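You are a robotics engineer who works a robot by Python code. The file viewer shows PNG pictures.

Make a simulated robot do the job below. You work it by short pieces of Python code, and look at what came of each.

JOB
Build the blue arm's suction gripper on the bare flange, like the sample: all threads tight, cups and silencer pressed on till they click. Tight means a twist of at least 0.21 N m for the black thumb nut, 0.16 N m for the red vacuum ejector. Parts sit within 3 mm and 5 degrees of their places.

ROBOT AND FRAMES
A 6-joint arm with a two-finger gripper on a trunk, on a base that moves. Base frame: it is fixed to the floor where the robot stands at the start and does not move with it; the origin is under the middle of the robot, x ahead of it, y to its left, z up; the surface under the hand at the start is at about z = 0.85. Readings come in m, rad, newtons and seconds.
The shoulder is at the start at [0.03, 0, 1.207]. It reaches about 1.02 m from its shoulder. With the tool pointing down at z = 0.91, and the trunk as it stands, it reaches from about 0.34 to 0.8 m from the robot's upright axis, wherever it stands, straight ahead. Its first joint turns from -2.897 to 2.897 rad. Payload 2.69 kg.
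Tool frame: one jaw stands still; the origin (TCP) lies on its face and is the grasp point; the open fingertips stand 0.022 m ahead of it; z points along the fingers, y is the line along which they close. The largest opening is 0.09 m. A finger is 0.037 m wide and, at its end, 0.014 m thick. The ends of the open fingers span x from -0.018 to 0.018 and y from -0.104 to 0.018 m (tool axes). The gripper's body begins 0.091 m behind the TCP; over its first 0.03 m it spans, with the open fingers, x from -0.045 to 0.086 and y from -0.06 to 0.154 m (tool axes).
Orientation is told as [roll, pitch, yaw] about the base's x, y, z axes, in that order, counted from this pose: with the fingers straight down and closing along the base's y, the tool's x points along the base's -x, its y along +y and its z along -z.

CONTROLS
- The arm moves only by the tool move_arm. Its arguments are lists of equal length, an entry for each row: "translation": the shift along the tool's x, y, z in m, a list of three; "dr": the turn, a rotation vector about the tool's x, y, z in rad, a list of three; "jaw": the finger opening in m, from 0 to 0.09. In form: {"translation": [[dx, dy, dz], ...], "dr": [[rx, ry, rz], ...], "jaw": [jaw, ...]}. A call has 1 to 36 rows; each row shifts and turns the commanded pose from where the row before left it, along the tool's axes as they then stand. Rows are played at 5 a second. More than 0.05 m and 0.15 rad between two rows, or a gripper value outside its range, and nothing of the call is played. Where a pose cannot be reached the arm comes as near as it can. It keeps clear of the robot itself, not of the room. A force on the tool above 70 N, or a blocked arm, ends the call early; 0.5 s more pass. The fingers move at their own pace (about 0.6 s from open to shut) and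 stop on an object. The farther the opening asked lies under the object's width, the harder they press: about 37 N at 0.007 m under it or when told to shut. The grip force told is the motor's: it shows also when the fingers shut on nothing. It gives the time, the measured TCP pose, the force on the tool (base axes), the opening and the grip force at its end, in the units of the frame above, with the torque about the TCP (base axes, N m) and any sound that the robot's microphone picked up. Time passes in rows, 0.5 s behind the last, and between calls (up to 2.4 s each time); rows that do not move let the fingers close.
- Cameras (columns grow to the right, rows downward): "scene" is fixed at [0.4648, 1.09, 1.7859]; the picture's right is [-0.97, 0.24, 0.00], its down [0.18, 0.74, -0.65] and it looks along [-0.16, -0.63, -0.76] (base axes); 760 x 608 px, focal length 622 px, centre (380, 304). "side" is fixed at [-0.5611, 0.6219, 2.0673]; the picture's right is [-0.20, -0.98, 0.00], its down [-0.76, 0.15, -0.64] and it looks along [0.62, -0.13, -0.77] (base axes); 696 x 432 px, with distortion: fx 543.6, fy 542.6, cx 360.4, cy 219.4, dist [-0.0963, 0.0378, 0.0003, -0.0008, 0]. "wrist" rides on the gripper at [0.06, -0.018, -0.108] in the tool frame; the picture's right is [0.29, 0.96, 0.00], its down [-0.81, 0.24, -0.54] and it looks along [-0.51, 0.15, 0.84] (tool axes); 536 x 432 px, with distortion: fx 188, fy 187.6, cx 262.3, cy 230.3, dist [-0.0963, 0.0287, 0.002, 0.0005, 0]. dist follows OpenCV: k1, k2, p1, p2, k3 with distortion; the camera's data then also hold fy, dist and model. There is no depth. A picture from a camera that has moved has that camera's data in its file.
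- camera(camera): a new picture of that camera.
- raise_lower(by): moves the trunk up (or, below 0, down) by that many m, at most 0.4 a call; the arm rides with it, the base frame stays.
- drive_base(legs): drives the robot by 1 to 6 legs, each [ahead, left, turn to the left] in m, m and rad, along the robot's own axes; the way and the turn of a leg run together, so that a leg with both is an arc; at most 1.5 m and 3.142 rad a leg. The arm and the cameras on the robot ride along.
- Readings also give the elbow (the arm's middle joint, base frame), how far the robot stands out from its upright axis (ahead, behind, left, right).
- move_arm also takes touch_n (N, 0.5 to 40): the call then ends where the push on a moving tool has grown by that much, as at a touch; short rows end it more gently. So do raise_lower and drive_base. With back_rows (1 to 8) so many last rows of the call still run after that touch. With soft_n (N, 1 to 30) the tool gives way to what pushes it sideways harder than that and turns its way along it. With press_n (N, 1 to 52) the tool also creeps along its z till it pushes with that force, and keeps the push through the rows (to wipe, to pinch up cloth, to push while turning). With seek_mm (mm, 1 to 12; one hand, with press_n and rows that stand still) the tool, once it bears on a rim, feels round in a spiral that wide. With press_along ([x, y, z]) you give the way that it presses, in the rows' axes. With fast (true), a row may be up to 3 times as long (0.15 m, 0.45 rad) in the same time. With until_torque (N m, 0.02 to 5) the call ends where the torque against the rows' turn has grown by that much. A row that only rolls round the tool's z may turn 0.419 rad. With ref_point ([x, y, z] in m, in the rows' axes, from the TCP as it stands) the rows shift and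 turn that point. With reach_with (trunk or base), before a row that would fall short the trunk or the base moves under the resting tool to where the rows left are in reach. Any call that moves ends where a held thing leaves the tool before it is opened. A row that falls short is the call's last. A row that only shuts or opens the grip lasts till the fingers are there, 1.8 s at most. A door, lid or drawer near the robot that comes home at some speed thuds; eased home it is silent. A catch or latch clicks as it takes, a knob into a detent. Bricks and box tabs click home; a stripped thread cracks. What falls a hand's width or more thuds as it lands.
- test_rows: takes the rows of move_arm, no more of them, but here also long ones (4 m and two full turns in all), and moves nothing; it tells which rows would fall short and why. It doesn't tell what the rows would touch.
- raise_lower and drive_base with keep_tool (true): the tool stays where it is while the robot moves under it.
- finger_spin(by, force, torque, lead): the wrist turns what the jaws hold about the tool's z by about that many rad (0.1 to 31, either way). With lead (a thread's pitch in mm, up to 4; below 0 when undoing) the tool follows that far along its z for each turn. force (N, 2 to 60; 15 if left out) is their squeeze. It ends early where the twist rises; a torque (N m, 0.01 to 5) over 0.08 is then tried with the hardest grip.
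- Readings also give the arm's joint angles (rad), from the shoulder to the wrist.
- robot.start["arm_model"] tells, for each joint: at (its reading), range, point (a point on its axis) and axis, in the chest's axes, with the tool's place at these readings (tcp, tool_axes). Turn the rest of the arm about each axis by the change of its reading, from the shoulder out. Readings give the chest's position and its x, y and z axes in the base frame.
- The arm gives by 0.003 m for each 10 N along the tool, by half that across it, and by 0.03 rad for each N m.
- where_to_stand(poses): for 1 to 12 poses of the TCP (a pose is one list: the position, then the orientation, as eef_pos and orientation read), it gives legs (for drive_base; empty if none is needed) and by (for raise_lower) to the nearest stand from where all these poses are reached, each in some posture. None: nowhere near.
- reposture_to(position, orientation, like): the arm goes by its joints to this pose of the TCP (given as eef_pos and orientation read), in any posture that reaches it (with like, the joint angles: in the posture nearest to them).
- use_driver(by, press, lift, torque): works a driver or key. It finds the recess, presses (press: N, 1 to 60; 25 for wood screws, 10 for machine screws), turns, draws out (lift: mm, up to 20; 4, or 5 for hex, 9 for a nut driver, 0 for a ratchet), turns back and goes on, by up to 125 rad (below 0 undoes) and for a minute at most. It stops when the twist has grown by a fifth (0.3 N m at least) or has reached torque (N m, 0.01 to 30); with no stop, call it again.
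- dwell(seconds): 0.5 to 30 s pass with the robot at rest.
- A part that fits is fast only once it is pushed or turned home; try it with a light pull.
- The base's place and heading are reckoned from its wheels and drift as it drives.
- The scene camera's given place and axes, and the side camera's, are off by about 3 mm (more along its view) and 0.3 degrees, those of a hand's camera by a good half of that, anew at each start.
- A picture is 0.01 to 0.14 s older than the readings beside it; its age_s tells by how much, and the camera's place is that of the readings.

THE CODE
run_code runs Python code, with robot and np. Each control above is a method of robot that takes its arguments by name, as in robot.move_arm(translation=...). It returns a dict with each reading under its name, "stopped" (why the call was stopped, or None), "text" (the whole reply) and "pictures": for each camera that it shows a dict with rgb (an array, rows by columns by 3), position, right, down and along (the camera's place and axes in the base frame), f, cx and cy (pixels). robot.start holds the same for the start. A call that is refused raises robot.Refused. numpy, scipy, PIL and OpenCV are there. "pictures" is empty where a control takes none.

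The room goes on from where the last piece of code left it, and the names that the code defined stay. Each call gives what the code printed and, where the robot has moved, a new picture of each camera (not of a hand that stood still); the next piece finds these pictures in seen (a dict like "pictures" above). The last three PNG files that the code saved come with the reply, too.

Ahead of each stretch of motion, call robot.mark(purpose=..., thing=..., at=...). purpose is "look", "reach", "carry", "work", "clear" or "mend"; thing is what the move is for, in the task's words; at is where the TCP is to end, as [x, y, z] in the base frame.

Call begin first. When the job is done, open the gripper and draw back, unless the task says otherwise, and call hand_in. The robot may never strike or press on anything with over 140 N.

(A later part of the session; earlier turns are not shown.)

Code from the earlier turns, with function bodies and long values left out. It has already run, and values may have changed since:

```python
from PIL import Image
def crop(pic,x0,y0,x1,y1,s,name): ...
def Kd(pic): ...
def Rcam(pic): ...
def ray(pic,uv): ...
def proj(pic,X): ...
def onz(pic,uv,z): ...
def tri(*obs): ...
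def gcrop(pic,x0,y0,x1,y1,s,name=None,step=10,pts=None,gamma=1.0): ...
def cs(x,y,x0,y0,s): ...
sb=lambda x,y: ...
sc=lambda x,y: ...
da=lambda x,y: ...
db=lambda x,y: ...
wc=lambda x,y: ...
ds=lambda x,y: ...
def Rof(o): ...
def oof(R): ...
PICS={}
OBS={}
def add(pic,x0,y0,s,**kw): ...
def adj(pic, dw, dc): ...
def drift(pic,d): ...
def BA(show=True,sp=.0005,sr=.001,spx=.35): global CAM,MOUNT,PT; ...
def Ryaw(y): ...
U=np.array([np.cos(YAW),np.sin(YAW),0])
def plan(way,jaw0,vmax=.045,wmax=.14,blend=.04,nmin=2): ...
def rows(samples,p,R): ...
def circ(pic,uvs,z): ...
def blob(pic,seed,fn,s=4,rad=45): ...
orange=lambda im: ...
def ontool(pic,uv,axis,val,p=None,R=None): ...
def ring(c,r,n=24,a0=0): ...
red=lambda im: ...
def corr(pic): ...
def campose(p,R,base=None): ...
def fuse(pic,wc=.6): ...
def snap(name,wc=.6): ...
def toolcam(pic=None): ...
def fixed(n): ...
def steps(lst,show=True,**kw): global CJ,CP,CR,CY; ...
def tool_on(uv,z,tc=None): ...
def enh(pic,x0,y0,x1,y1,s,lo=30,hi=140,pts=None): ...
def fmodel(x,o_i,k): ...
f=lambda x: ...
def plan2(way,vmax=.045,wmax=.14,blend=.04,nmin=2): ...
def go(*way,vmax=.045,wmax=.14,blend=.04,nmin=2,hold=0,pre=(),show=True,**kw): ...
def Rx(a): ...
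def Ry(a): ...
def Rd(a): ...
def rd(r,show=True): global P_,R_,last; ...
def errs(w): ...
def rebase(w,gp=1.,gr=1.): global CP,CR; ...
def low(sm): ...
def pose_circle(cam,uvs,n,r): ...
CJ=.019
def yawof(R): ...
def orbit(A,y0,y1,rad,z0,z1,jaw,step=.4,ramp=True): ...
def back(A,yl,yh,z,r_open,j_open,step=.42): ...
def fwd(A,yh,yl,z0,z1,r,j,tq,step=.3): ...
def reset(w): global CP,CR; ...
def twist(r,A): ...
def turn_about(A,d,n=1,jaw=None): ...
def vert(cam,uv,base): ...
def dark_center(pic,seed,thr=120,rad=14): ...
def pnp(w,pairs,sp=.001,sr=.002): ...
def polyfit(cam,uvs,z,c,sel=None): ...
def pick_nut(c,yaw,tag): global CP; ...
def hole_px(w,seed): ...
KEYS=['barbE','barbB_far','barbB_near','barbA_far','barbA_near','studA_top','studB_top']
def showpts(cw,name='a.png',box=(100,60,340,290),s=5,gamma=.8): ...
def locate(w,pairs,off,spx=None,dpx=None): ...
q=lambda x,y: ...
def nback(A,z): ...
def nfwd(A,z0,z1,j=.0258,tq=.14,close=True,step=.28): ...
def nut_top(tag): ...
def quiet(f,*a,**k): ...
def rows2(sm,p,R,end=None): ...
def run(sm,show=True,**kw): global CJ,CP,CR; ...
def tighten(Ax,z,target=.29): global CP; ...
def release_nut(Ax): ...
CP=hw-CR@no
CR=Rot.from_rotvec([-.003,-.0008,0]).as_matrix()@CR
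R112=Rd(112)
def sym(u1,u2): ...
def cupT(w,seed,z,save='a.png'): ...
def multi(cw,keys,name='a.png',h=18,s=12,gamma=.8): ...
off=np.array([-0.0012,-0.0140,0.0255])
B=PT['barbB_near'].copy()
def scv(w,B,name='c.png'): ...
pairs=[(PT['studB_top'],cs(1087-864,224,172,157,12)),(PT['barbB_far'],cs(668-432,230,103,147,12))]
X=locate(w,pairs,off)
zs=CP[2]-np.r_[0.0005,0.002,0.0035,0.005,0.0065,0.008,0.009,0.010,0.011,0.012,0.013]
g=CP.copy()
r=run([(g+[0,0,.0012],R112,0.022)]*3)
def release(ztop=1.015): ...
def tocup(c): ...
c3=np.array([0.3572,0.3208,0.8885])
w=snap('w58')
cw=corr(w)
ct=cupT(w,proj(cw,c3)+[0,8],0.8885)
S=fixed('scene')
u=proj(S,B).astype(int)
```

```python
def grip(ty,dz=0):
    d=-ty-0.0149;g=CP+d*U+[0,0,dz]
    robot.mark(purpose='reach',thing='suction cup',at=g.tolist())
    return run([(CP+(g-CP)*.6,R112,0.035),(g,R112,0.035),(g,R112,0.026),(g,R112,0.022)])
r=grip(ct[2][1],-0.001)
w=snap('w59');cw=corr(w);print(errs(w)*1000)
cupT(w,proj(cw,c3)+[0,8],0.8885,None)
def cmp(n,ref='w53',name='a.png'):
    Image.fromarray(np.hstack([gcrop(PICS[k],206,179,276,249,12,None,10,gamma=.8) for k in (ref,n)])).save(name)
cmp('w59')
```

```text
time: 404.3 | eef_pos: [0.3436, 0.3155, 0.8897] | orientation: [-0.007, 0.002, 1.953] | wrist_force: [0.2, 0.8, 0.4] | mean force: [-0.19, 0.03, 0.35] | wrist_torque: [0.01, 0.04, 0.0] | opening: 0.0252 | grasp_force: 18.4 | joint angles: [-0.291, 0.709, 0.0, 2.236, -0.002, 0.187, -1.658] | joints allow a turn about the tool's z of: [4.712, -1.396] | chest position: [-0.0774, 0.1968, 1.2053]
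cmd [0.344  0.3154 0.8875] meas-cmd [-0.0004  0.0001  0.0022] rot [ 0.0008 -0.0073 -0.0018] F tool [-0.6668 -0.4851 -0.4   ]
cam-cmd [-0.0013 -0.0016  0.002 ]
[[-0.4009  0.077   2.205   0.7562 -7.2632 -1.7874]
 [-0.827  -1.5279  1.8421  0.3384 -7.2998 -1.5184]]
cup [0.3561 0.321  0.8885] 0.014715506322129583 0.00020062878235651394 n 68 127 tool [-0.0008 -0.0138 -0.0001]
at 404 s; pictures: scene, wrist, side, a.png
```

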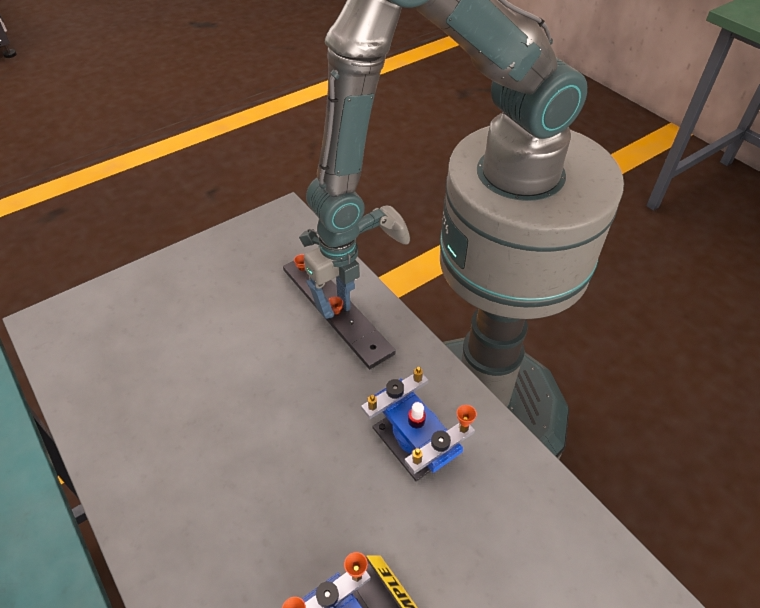

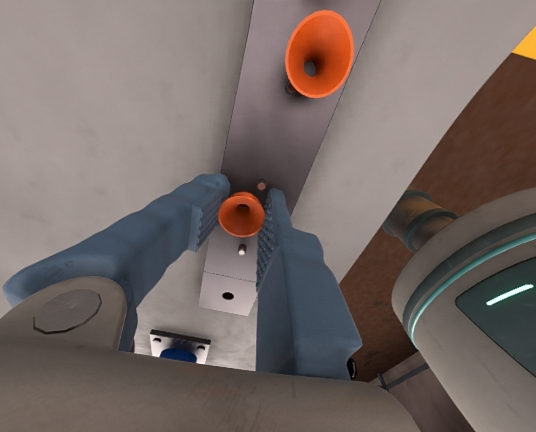

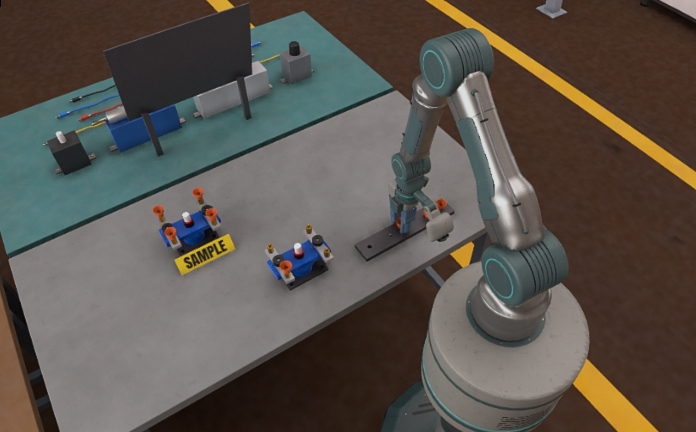

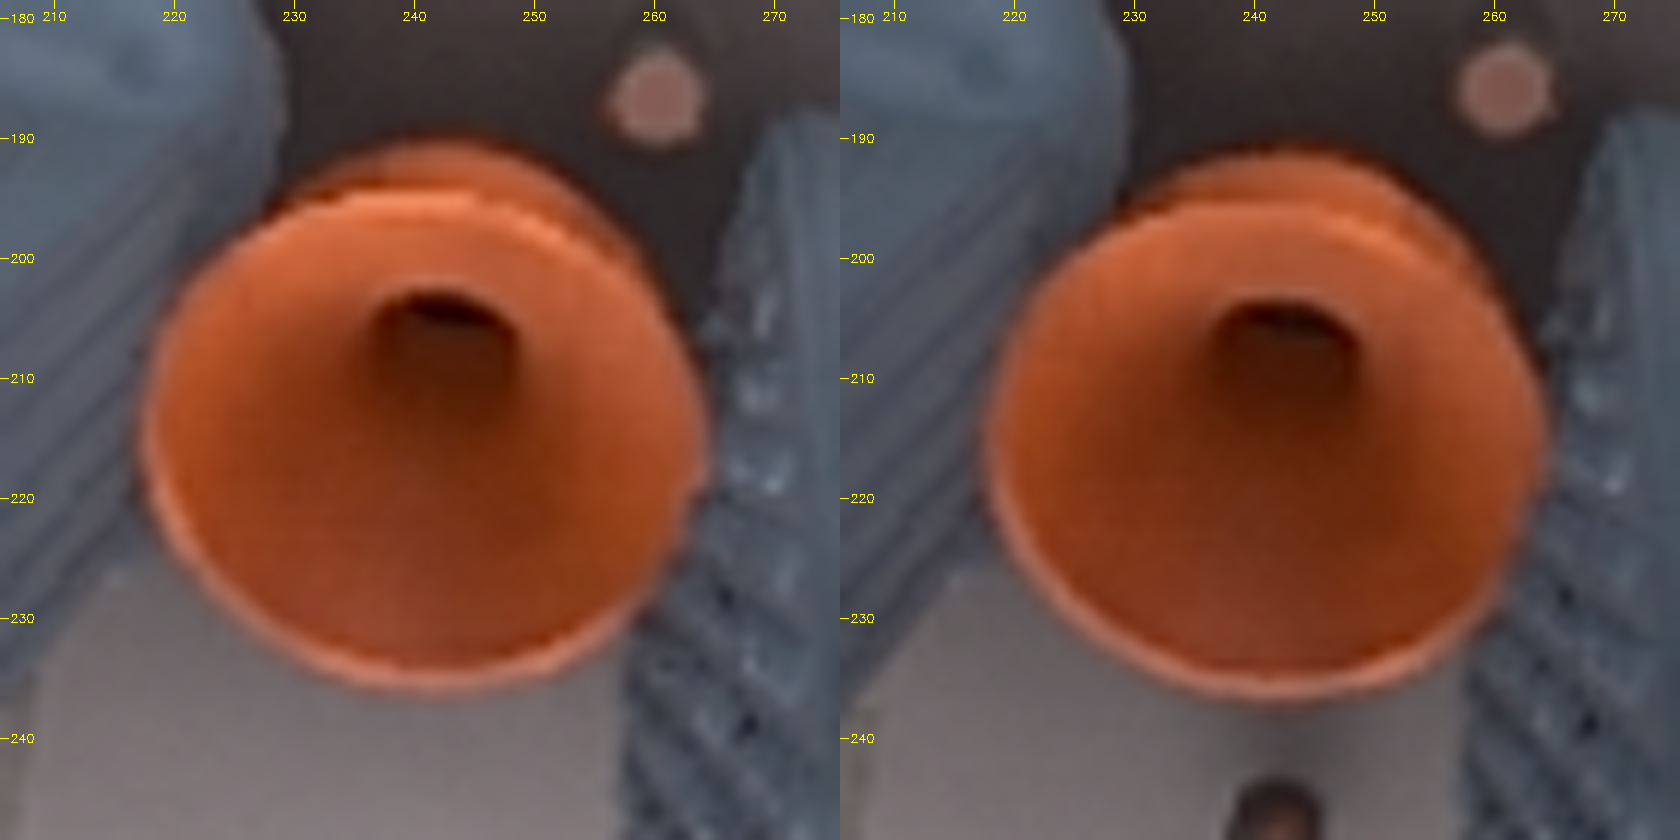

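```python
off=np.array([-0.0017,-0.0139,0.0255])
B=PT['barbB_far'].copy()
def carry(B,bias):
    hv=B+[0,0,0.026]-R112@off+bias
    robot.mark(purpose='carry',thing='suction cup',at=hv.tolist())
    return go((np.r_[CP[:2],1.02],R112,CJ),(np.r_[hv[:2],1.025],R112,CJ),(hv,R112,CJ),vmax=.04,blend=.07)
r=carry(B,np.array([0,0.0007,-0.0005]))
w=snap('w60');cw=corr(w);print(errs(w)*1000)
multi(cw,['barbA_far','barbA_near','studA_top','barbB_far'])
cmp('w60','w54','b.png')
scv(w,B)
```

```text
time: 407.6 | eef_pos: [0.2877, 0.6802, 1.0054] | orientation: [-0.001, 0.001, 1.952] | wrist_force: [0.3, -0.3, 1.7] | wrist_torque: [0.01, -0.02, -0.01] | opening: 0.0252 | grasp_force: 18.2 | joint angles: [-0.962, 0.716, 0.0, 1.655, -0.002, 0.766, -0.988] | joints allow a turn about the tool's z of: [4.014, -1.92] | chest position: [-0.0784, 0.1995, 1.2054]
cmd [0.2882 0.6804 1.0033] meas-cmd [-0.0005 -0.0002  0.0021] rot [-0.0006 -0.0013 -0.0028] F tool [ 0.3905 -0.1657 -1.7   ]
cam-cmd [ 0.0001 -0.0012  0.0027]
[[-0.5087 -0.1997  2.1018 -0.5597 -1.3241 -2.7939]
 [ 0.3693 -1.1884  2.576  -0.9424 -2.0865 -2.9263]]
barbA_far [293.58  17.04] x0y0 275 0 at [229. 211.]
barbA_near [416.89  75.52] x0y0 398 57 at [665. 228.]
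studA_top [348.18  54.28] x0y0 330 36 at [1088.  225.]
barbB_far [246.6  189.08] x0y0 228 171 at [1525.  223.]
at 408 s; pictures: scene, wrist, side, a.png, b.png, c.png
```

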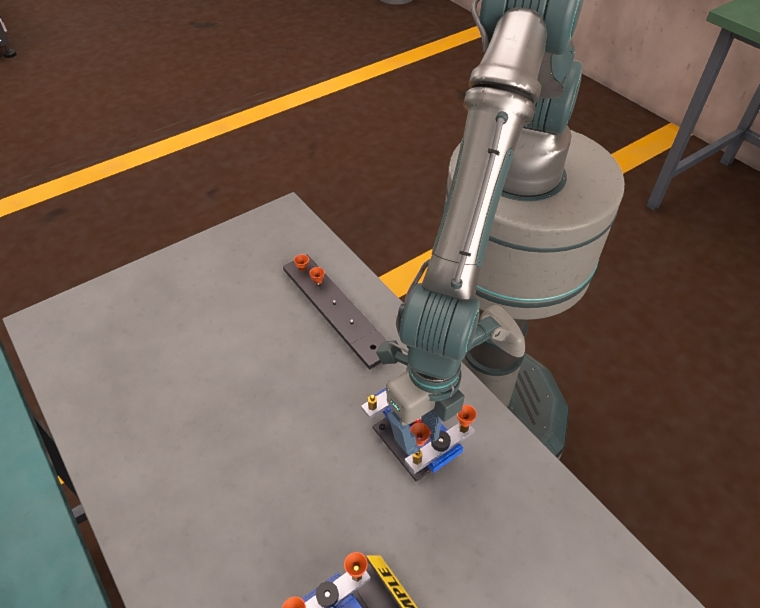

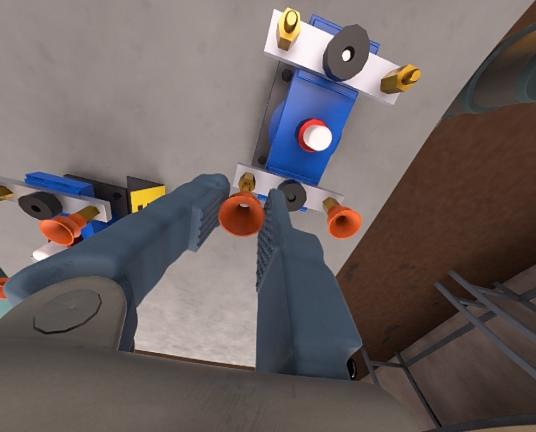

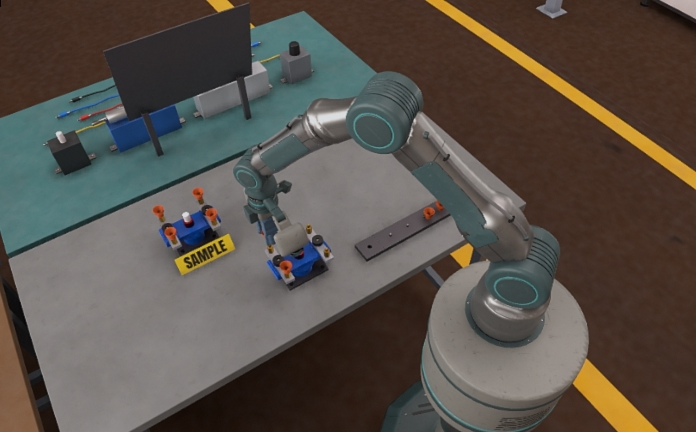

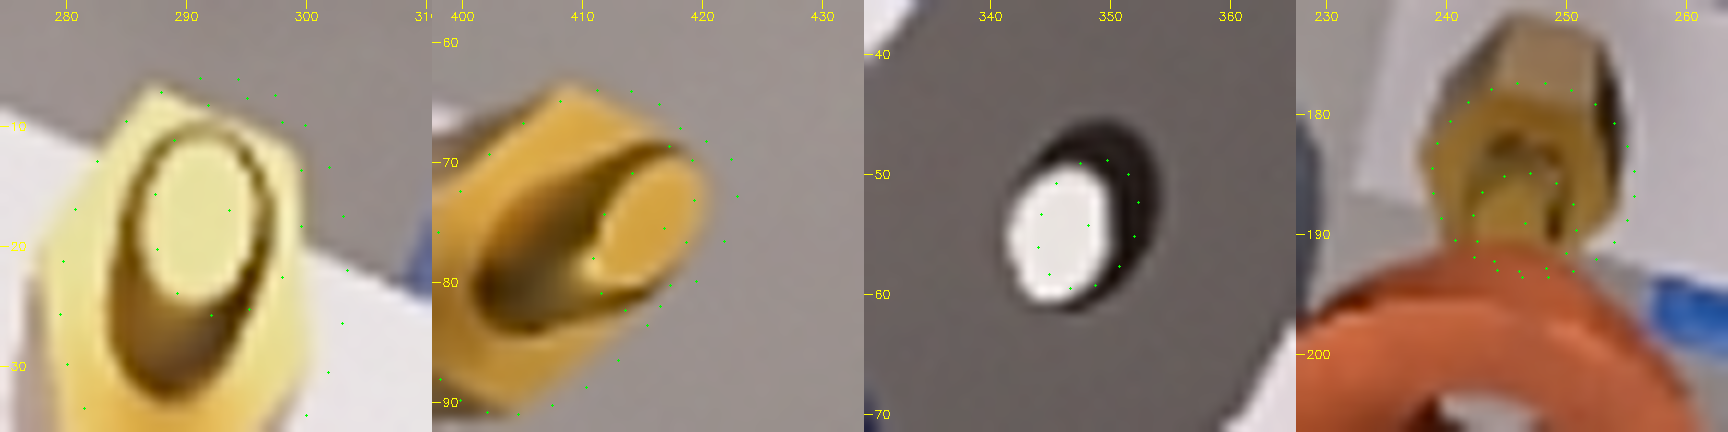

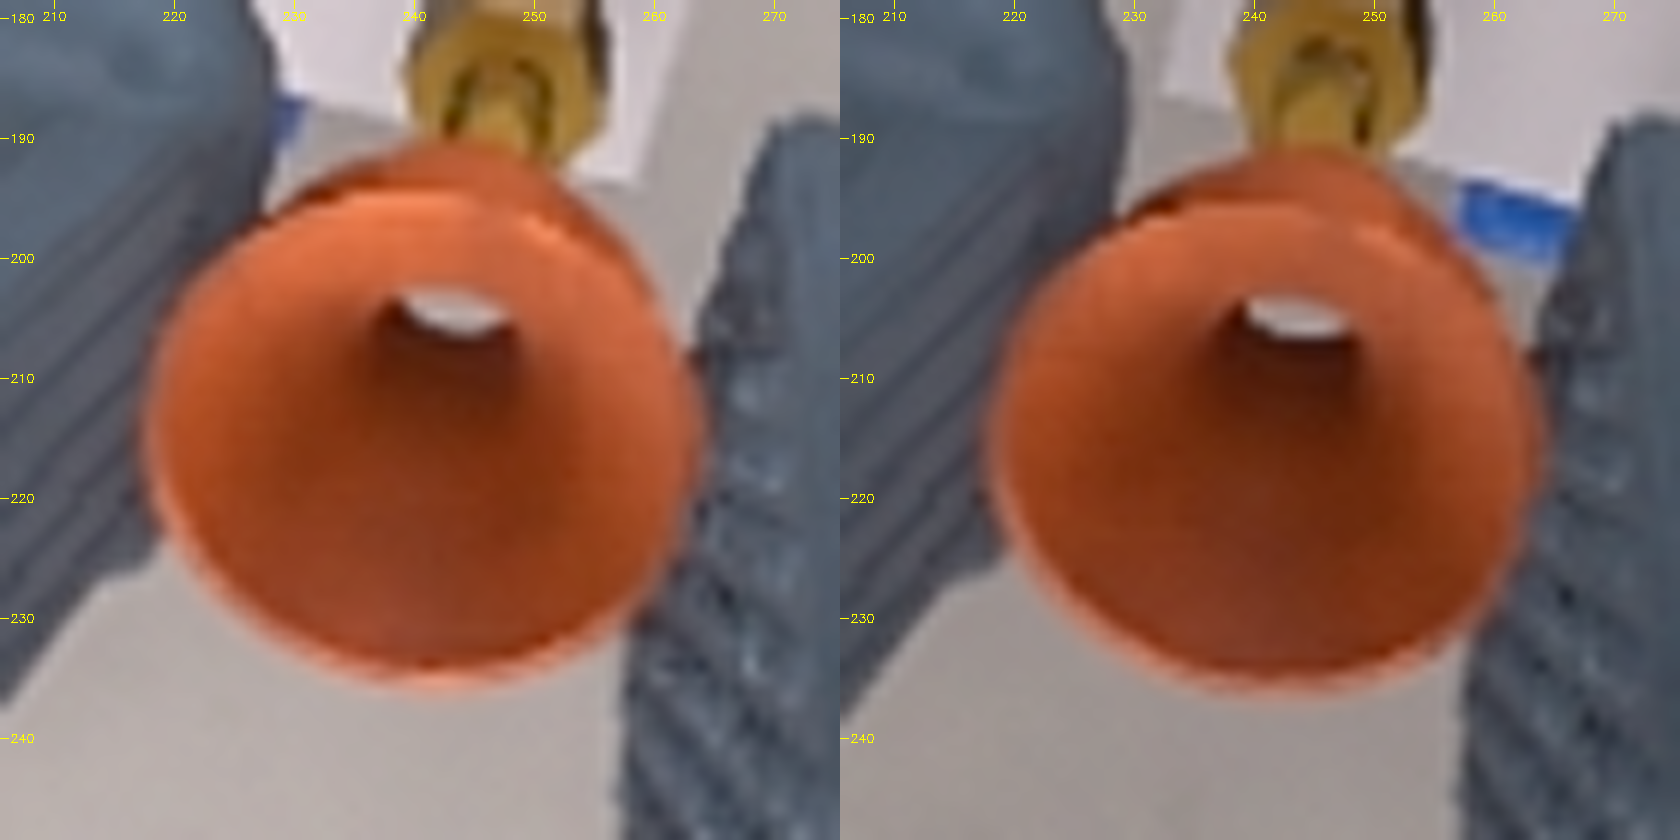

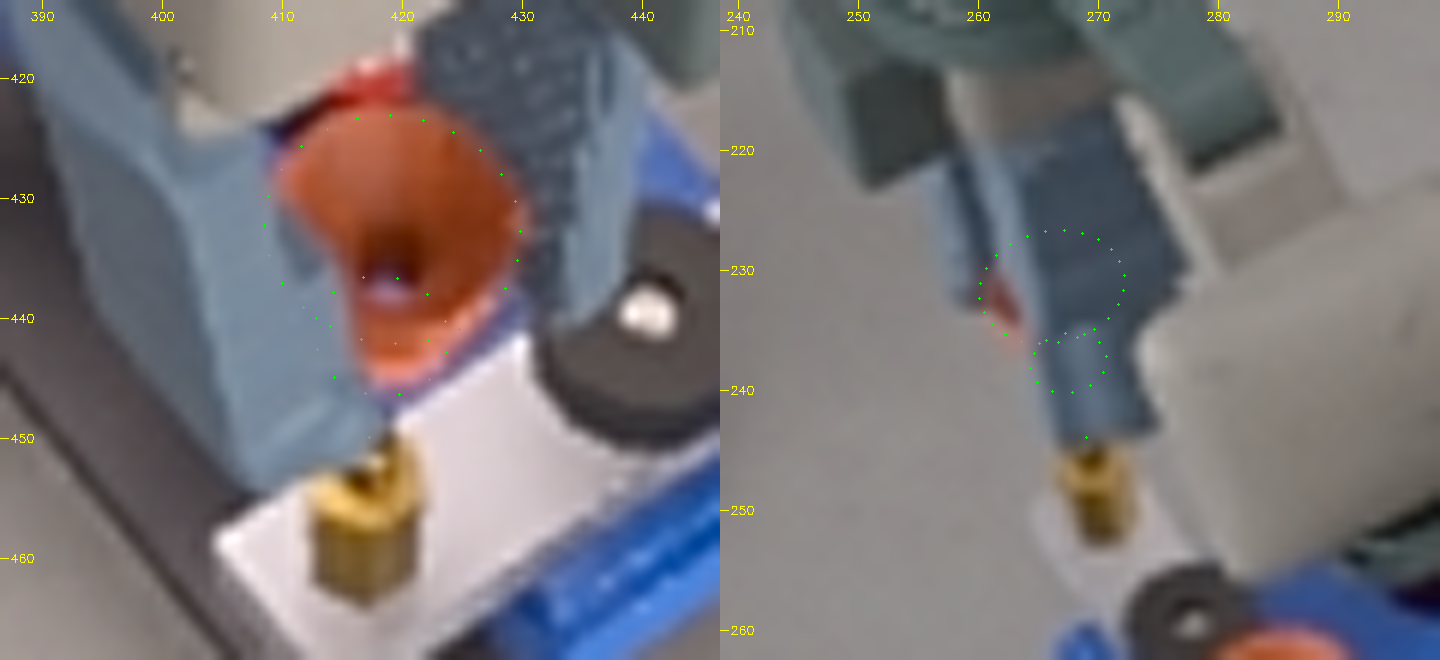

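```python
add('w60',275,0,12,barbA_far=(199,220));add('w60',398,57,12,barbA_near=(650-432,220));add('w60',330,36,12,studA_top=(1059-864,234));add('w60',228,171,12,barbB_far=(1513-1296,224))
old={k:v.copy() for k,v in PT.items()}
quiet(BA,sp=.0008,sr=.0015)
for k in KEYS:print(k,PT[k],(PT[k]-old[k])*1000)
off=np.array([-0.0013,-0.0138,0.0255])
pairs=[(PT[k],OBS[k]['w60']) for k in ['barbA_far','barbA_near','studA_top','barbB_far']]
X=locate(w,pairs,off);B=PT['barbB_far'].copy();print(X,B,(B-X)*1000, 'tool',R112.T@(B-X)*1000)
assert np.linalg.norm((B-X)[:2])<.003
g=CP+(B-X)+[0,0,0.002]
robot.mark(purpose='carry',thing='suction cup',at=g.tolist())
r=go((g,R112,0.022),vmax=.015)
w=snap('w61');cw=corr(w);print(errs(w)*1000)
multi(cw,['barbA_near','studA_top','studB_top','barbB_far'])
cmp('w61','w55','b.png')
scv(w,B)
```

```text
barbE [0.2805 0.6164 0.9409] [ 0.0394 -0.0042  0.1441]
barbB_far [0.3004 0.6865 0.9524] [-0.0226 -0.0296  0.092 ]
barbB_near [0.2147 0.6529 0.9523] [-0.0176 -0.0057  0.0538]
barbA_far [0.3443 0.5793 0.9511] [ 0.1042  0.1969 -0.1501]
barbA_near [0.2585 0.5453 0.9518] [ 0.0203 -0.0635  0.567 ]
studA_top [0.3022 0.5627 0.9353] [-0.0134  0.2173 -0.2044]
studB_top [0.2585 0.6701 0.9354] [ 0.0042 -0.0694  0.0774]
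loc-cmd [-0.7833 -0.8995  1.1396] [-0.8348 -1.0012 -3.2026] res [ 0.   -0.01 -0.12  0.25  0.23 -0.24 -0.06 -0.04]
[0.2998 0.6858 0.9789] [0.3004 0.6865 0.9524] [  0.6367   0.6762 -26.5695] tool [-0.3884 -0.8436 26.5695]
time: 408.7 | eef_pos: [0.2883, 0.6804, 0.9789] | orientation: [-0.001, 0.001, 1.952] | wrist_force: [0.6, -0.1, -0.6] | wrist_torque: [0.0, 0.01, -0.03] | opening: 0.0252 | grasp_force: 18.6 | joint angles: [-0.962, 0.759, 0.0, 1.655, -0.002, 0.724, -0.988] | joints allow a turn about the tool's z of: [4.014, -1.92] | chest position: [-0.0784, 0.1997, 1.2054]
cmd [0.2888 0.6811 0.9787] meas-cmd [-0.0005 -0.0007  0.0002] rot [-0.0006 -0.0013 -0.0028] F tool [ 0.3175 -0.5189  0.6   ]
cam-cmd [-0.0005 -0.0011  0.0021]
[[-0.5    -0.6704  0.2018 -0.5597 -1.3241 -2.7939]
 [-0.2823 -1.0881  2.0296 -0.5375 -1.2126 -3.6252]]
barbA_near [453.76  63.81] x0y0 435 45 at [231. 232.]
studA_top [365.86  41.83] x0y0 347 23 at [664. 232.]
studB_top [296.59 206.63] x0y0 278 188 at [1093.  230.]
barbB_far [245.2  200.25] x0y0 227 182 at [1520.  225.]
at 409 s; pictures: scene, wrist, side, a.png, b.png, c.png
```

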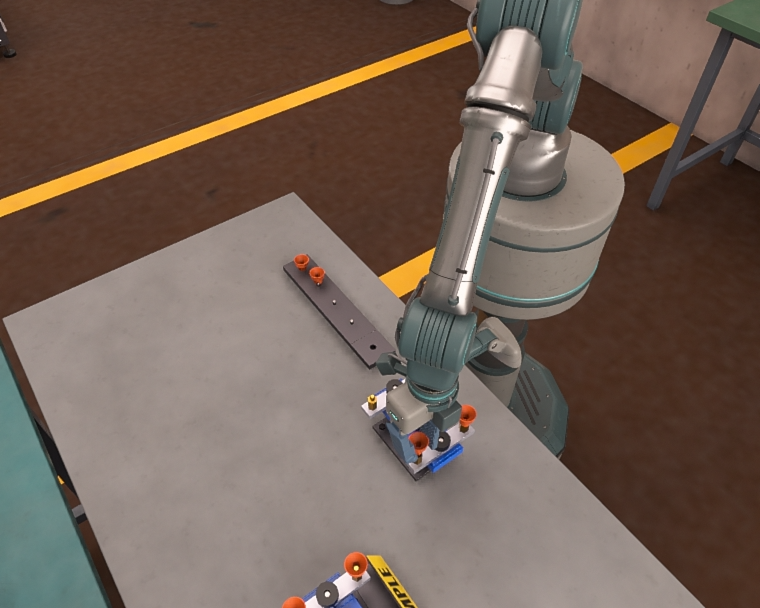

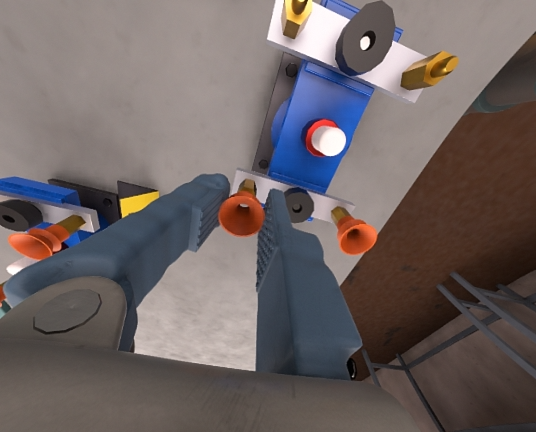

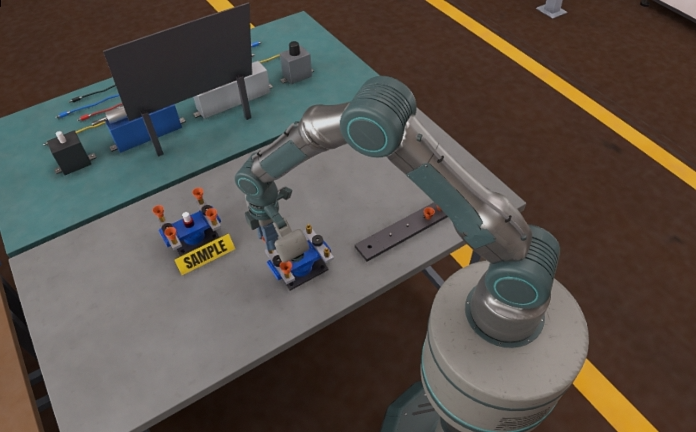

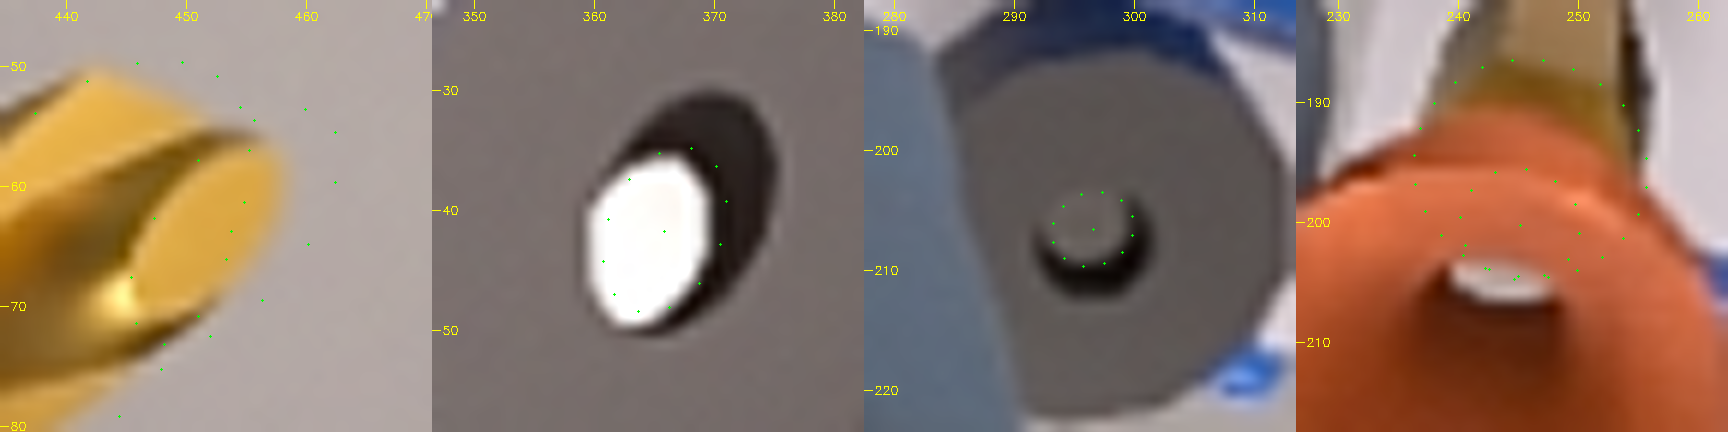

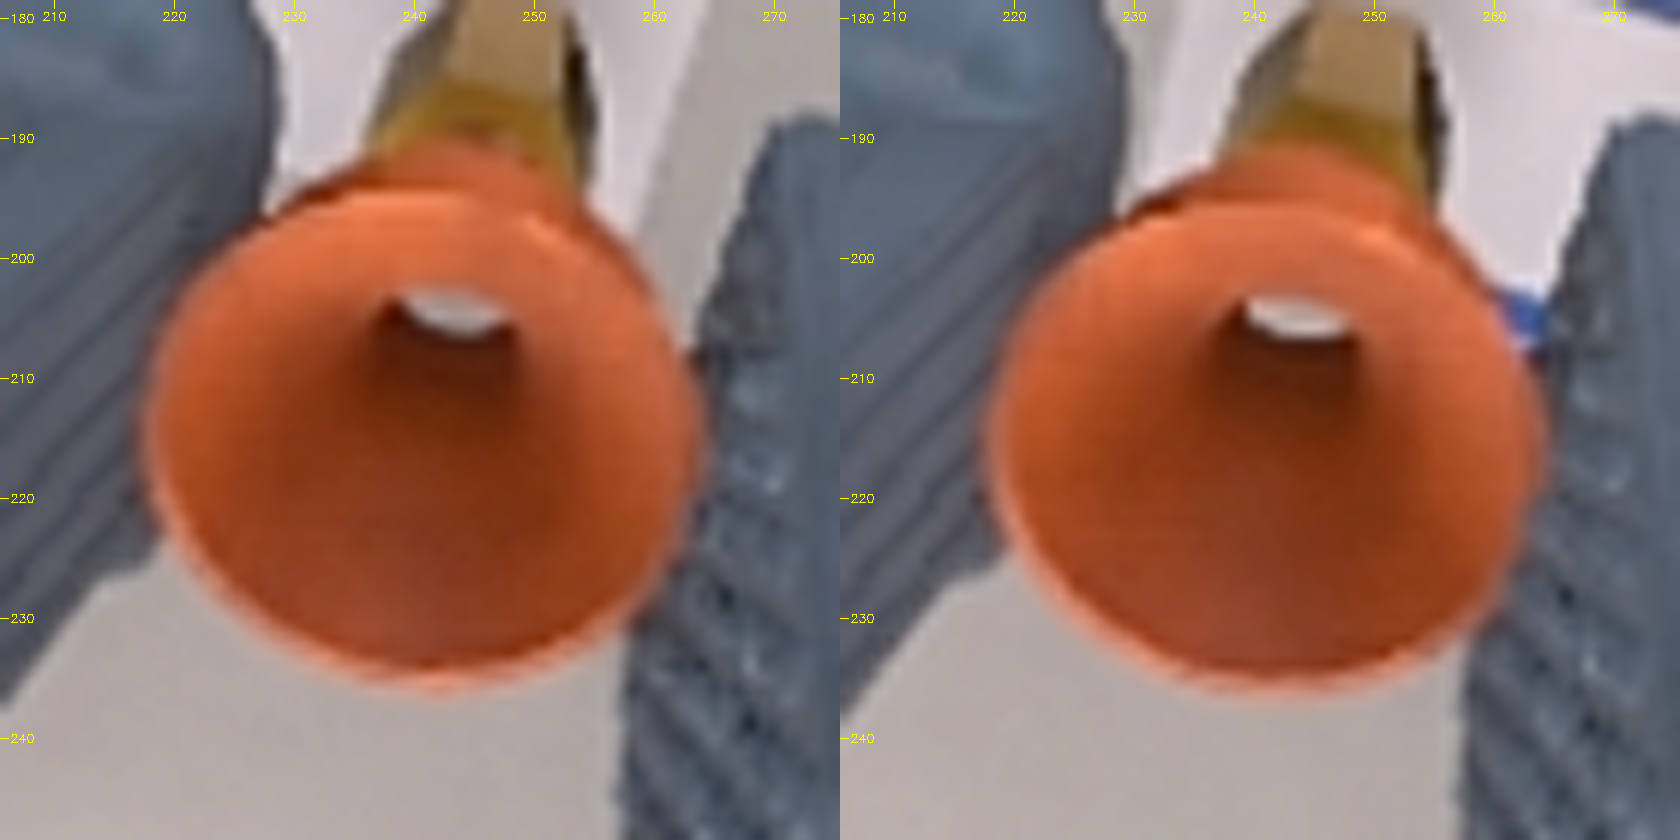

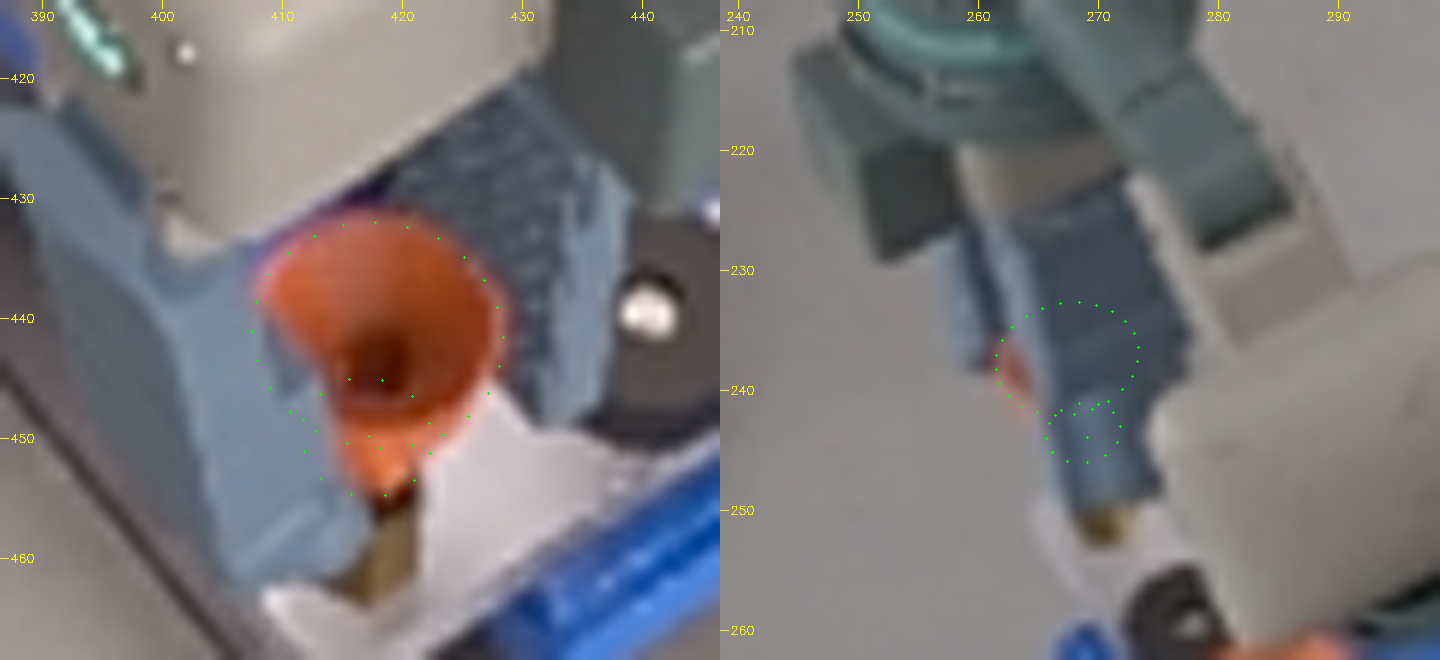

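```python
pairs=[(PT['barbA_near'],cs(206,229,435,45,12)),(PT['studA_top'],cs(649-432,241,347,23,12)),(PT['studB_top'],cs(1091-864,230,278,188,12))]
X=locate(w,pairs,off);print((B-X)*1000,R112.T@(B-X)*1000)
assert np.linalg.norm((B-X)[:2])<.0015
def insert(B,X,gain=.8):
    g=CP.copy();g[:2]+=gain*(B-X)[:2]
    zt=CP[2]+(B-X)[2]   # neck level with barb top
    zs=np.r_[zt+0.001,zt-np.r_[0.0005,0.002,0.0035,0.005,0.0065,0.008,0.009,0.010,0.011,0.012]]
    robot.mark(purpose='work',thing='suction cup',at=[g[0],g[1],zt-0.009])
    r=run([(np.r_[g[:2],z],R112,CJ) for z in zs],touch_n=3.5)
    if r['stopped']: CP[2]=P_[2]-0.0003
    return r
r=insert(B,X)
w=snap('w62');cw=corr(w);print(errs(w)*1000)
cmp('w62','w56','b.png')
scv(w,B)
```

```text
loc-cmd [-0.2723 -0.5634  1.0245] [-1.5097 -1.1744 -3.8057] res [ 0.17  0.39 -0.07 -0.28 -0.13 -0.22]
[-0.4738 -0.306  -1.8522] [0.1062 0.5539 1.8522]
time: 411.4 | eef_pos: [0.2874, 0.68, 0.9693] | orientation: [-0.001, 0.001, 1.952] | wrist_force: [0.1, 0.2, 0.7] | wrist_torque: [0.05, -0.01, 0.0] | opening: 0.0252 | grasp_force: 18.4 | joint angles: [-0.96, 0.777, 0.0, 1.656, -0.002, 0.705, -0.99] | joints allow a turn about the tool's z of: [4.014, -1.92] | chest position: [-0.0785, 0.1996, 1.2054] | stopped in row 11: the force on the tool changed by as much as was asked; the commanded pose now lies on the row's line, as far along as the tool got
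cmd [0.2885 0.6808 0.9648] meas-cmd [-0.0011 -0.0008  0.0045] rot [-0.0006 -0.0013 -0.0028] F tool [-0.148  -0.1676 -0.7   ]
cam-cmd [-0.0004 -0.0008  0.0008]
[[-1.0663 -0.8279  0.3    -0.5597 -1.3241 -2.7939]
 [-0.2993 -0.6333  0.8326  0.131   0.6445 -4.6456]]
at 411 s; pictures: scene, wrist, side, b.png, c.png
```

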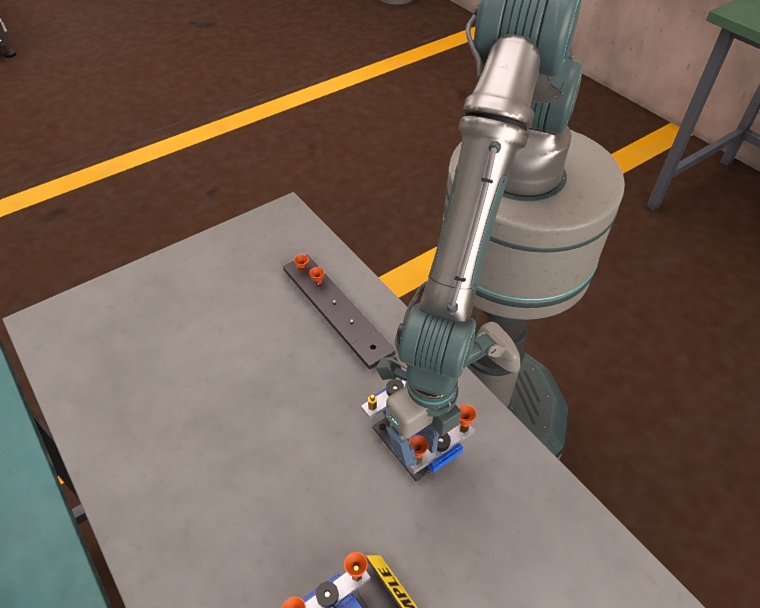

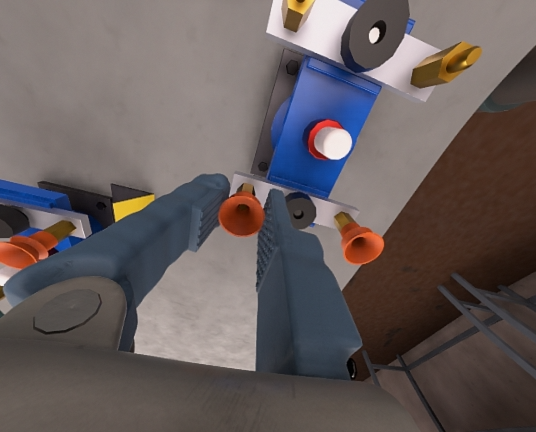

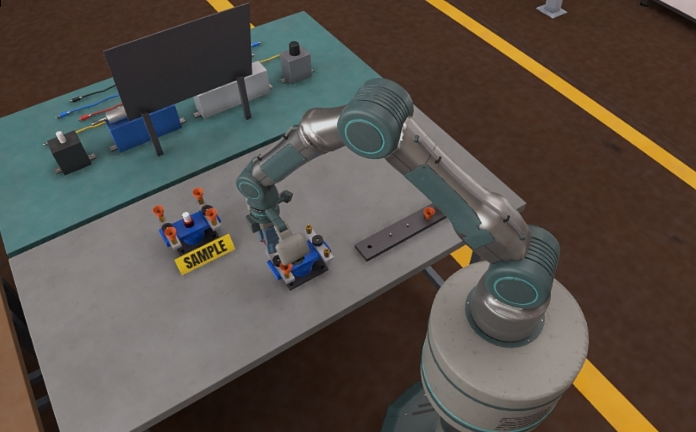

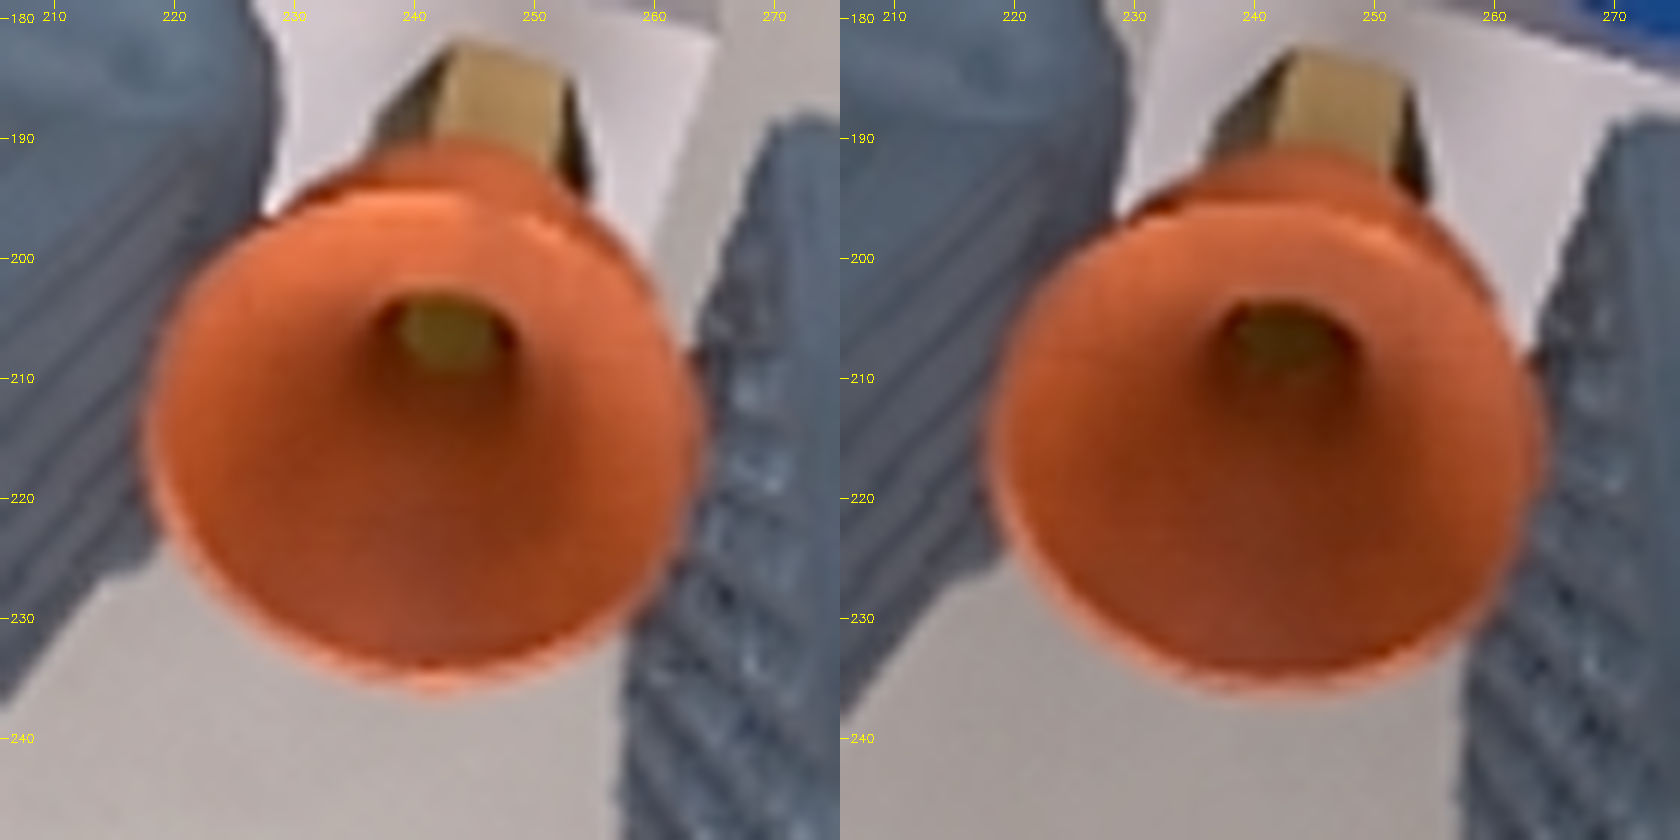

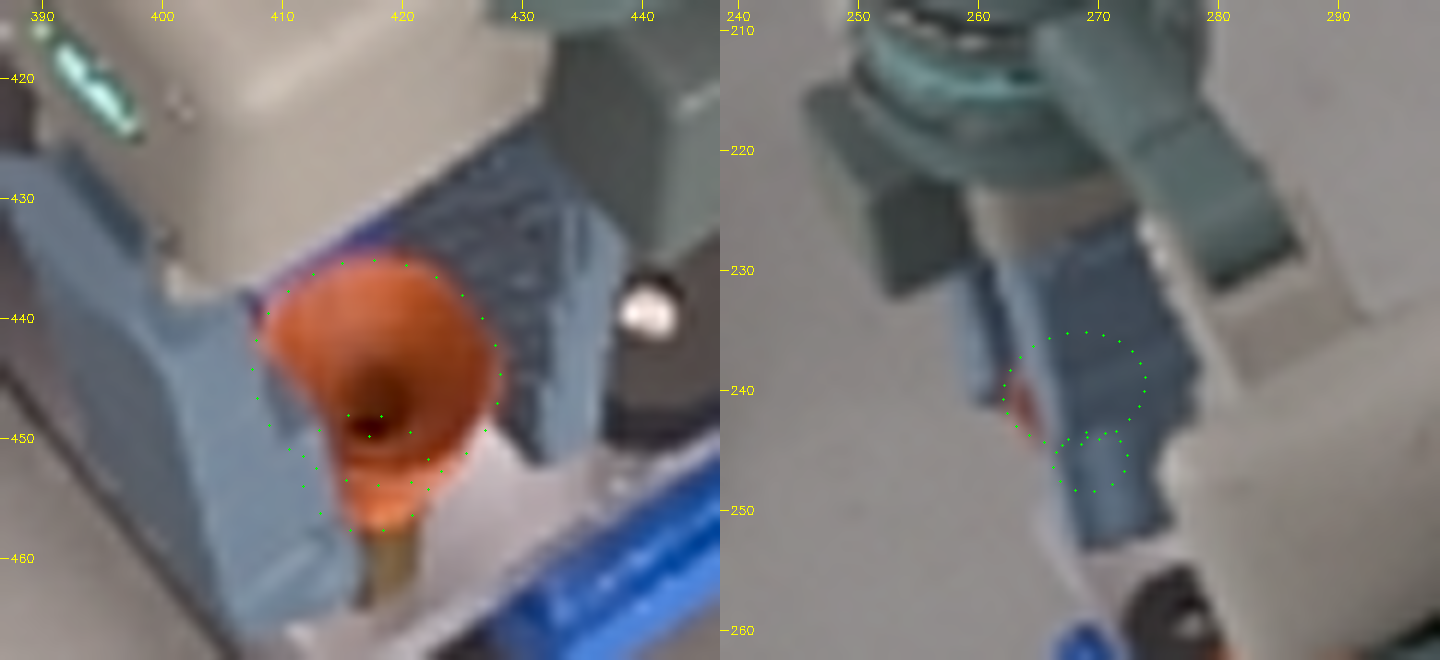

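```python
g=CP.copy()
robot.mark(purpose='work',thing='suction cup',at=(g-[0,0,.001]).tolist())
r=run([(g-[0,0,.0018],R112,0.022)]+[(g-[0,0,.0035],R112,0.022)]*3)
w=snap('w63');cmp('w63','w62','b.png')
```

```text
time: 412.2 | eef_pos: [0.2888, 0.6801, 0.9687] | orientation: [-0.003, 0.0, 1.952] | wrist_force: [-2.1, 2.0, 6.8] | mean force: [-2.47, 2.65, 6.31] | wrist_torque: [0.03, -0.08, 0.02] | opening: 0.0252 | grasp_force: 18.4 | joint angles: [-0.96, 0.778, 0.0, 1.656, -0.002, 0.7, -0.99] | joints allow a turn about the tool's z of: [4.014, -1.92] | chest position: [-0.0797, 0.1984, 1.2074] | heard: snap
cmd [0.2885 0.6808 0.9655] meas-cmd [ 0.0003 -0.0007  0.0032] rot [ 0.0011 -0.0028 -0.0028] F tool [-2.6412  1.1979 -6.7999]
cam-cmd [-0.0004 -0.002   0.0019]
at 412 s; pictures: scene, wrist, side, b.png
```

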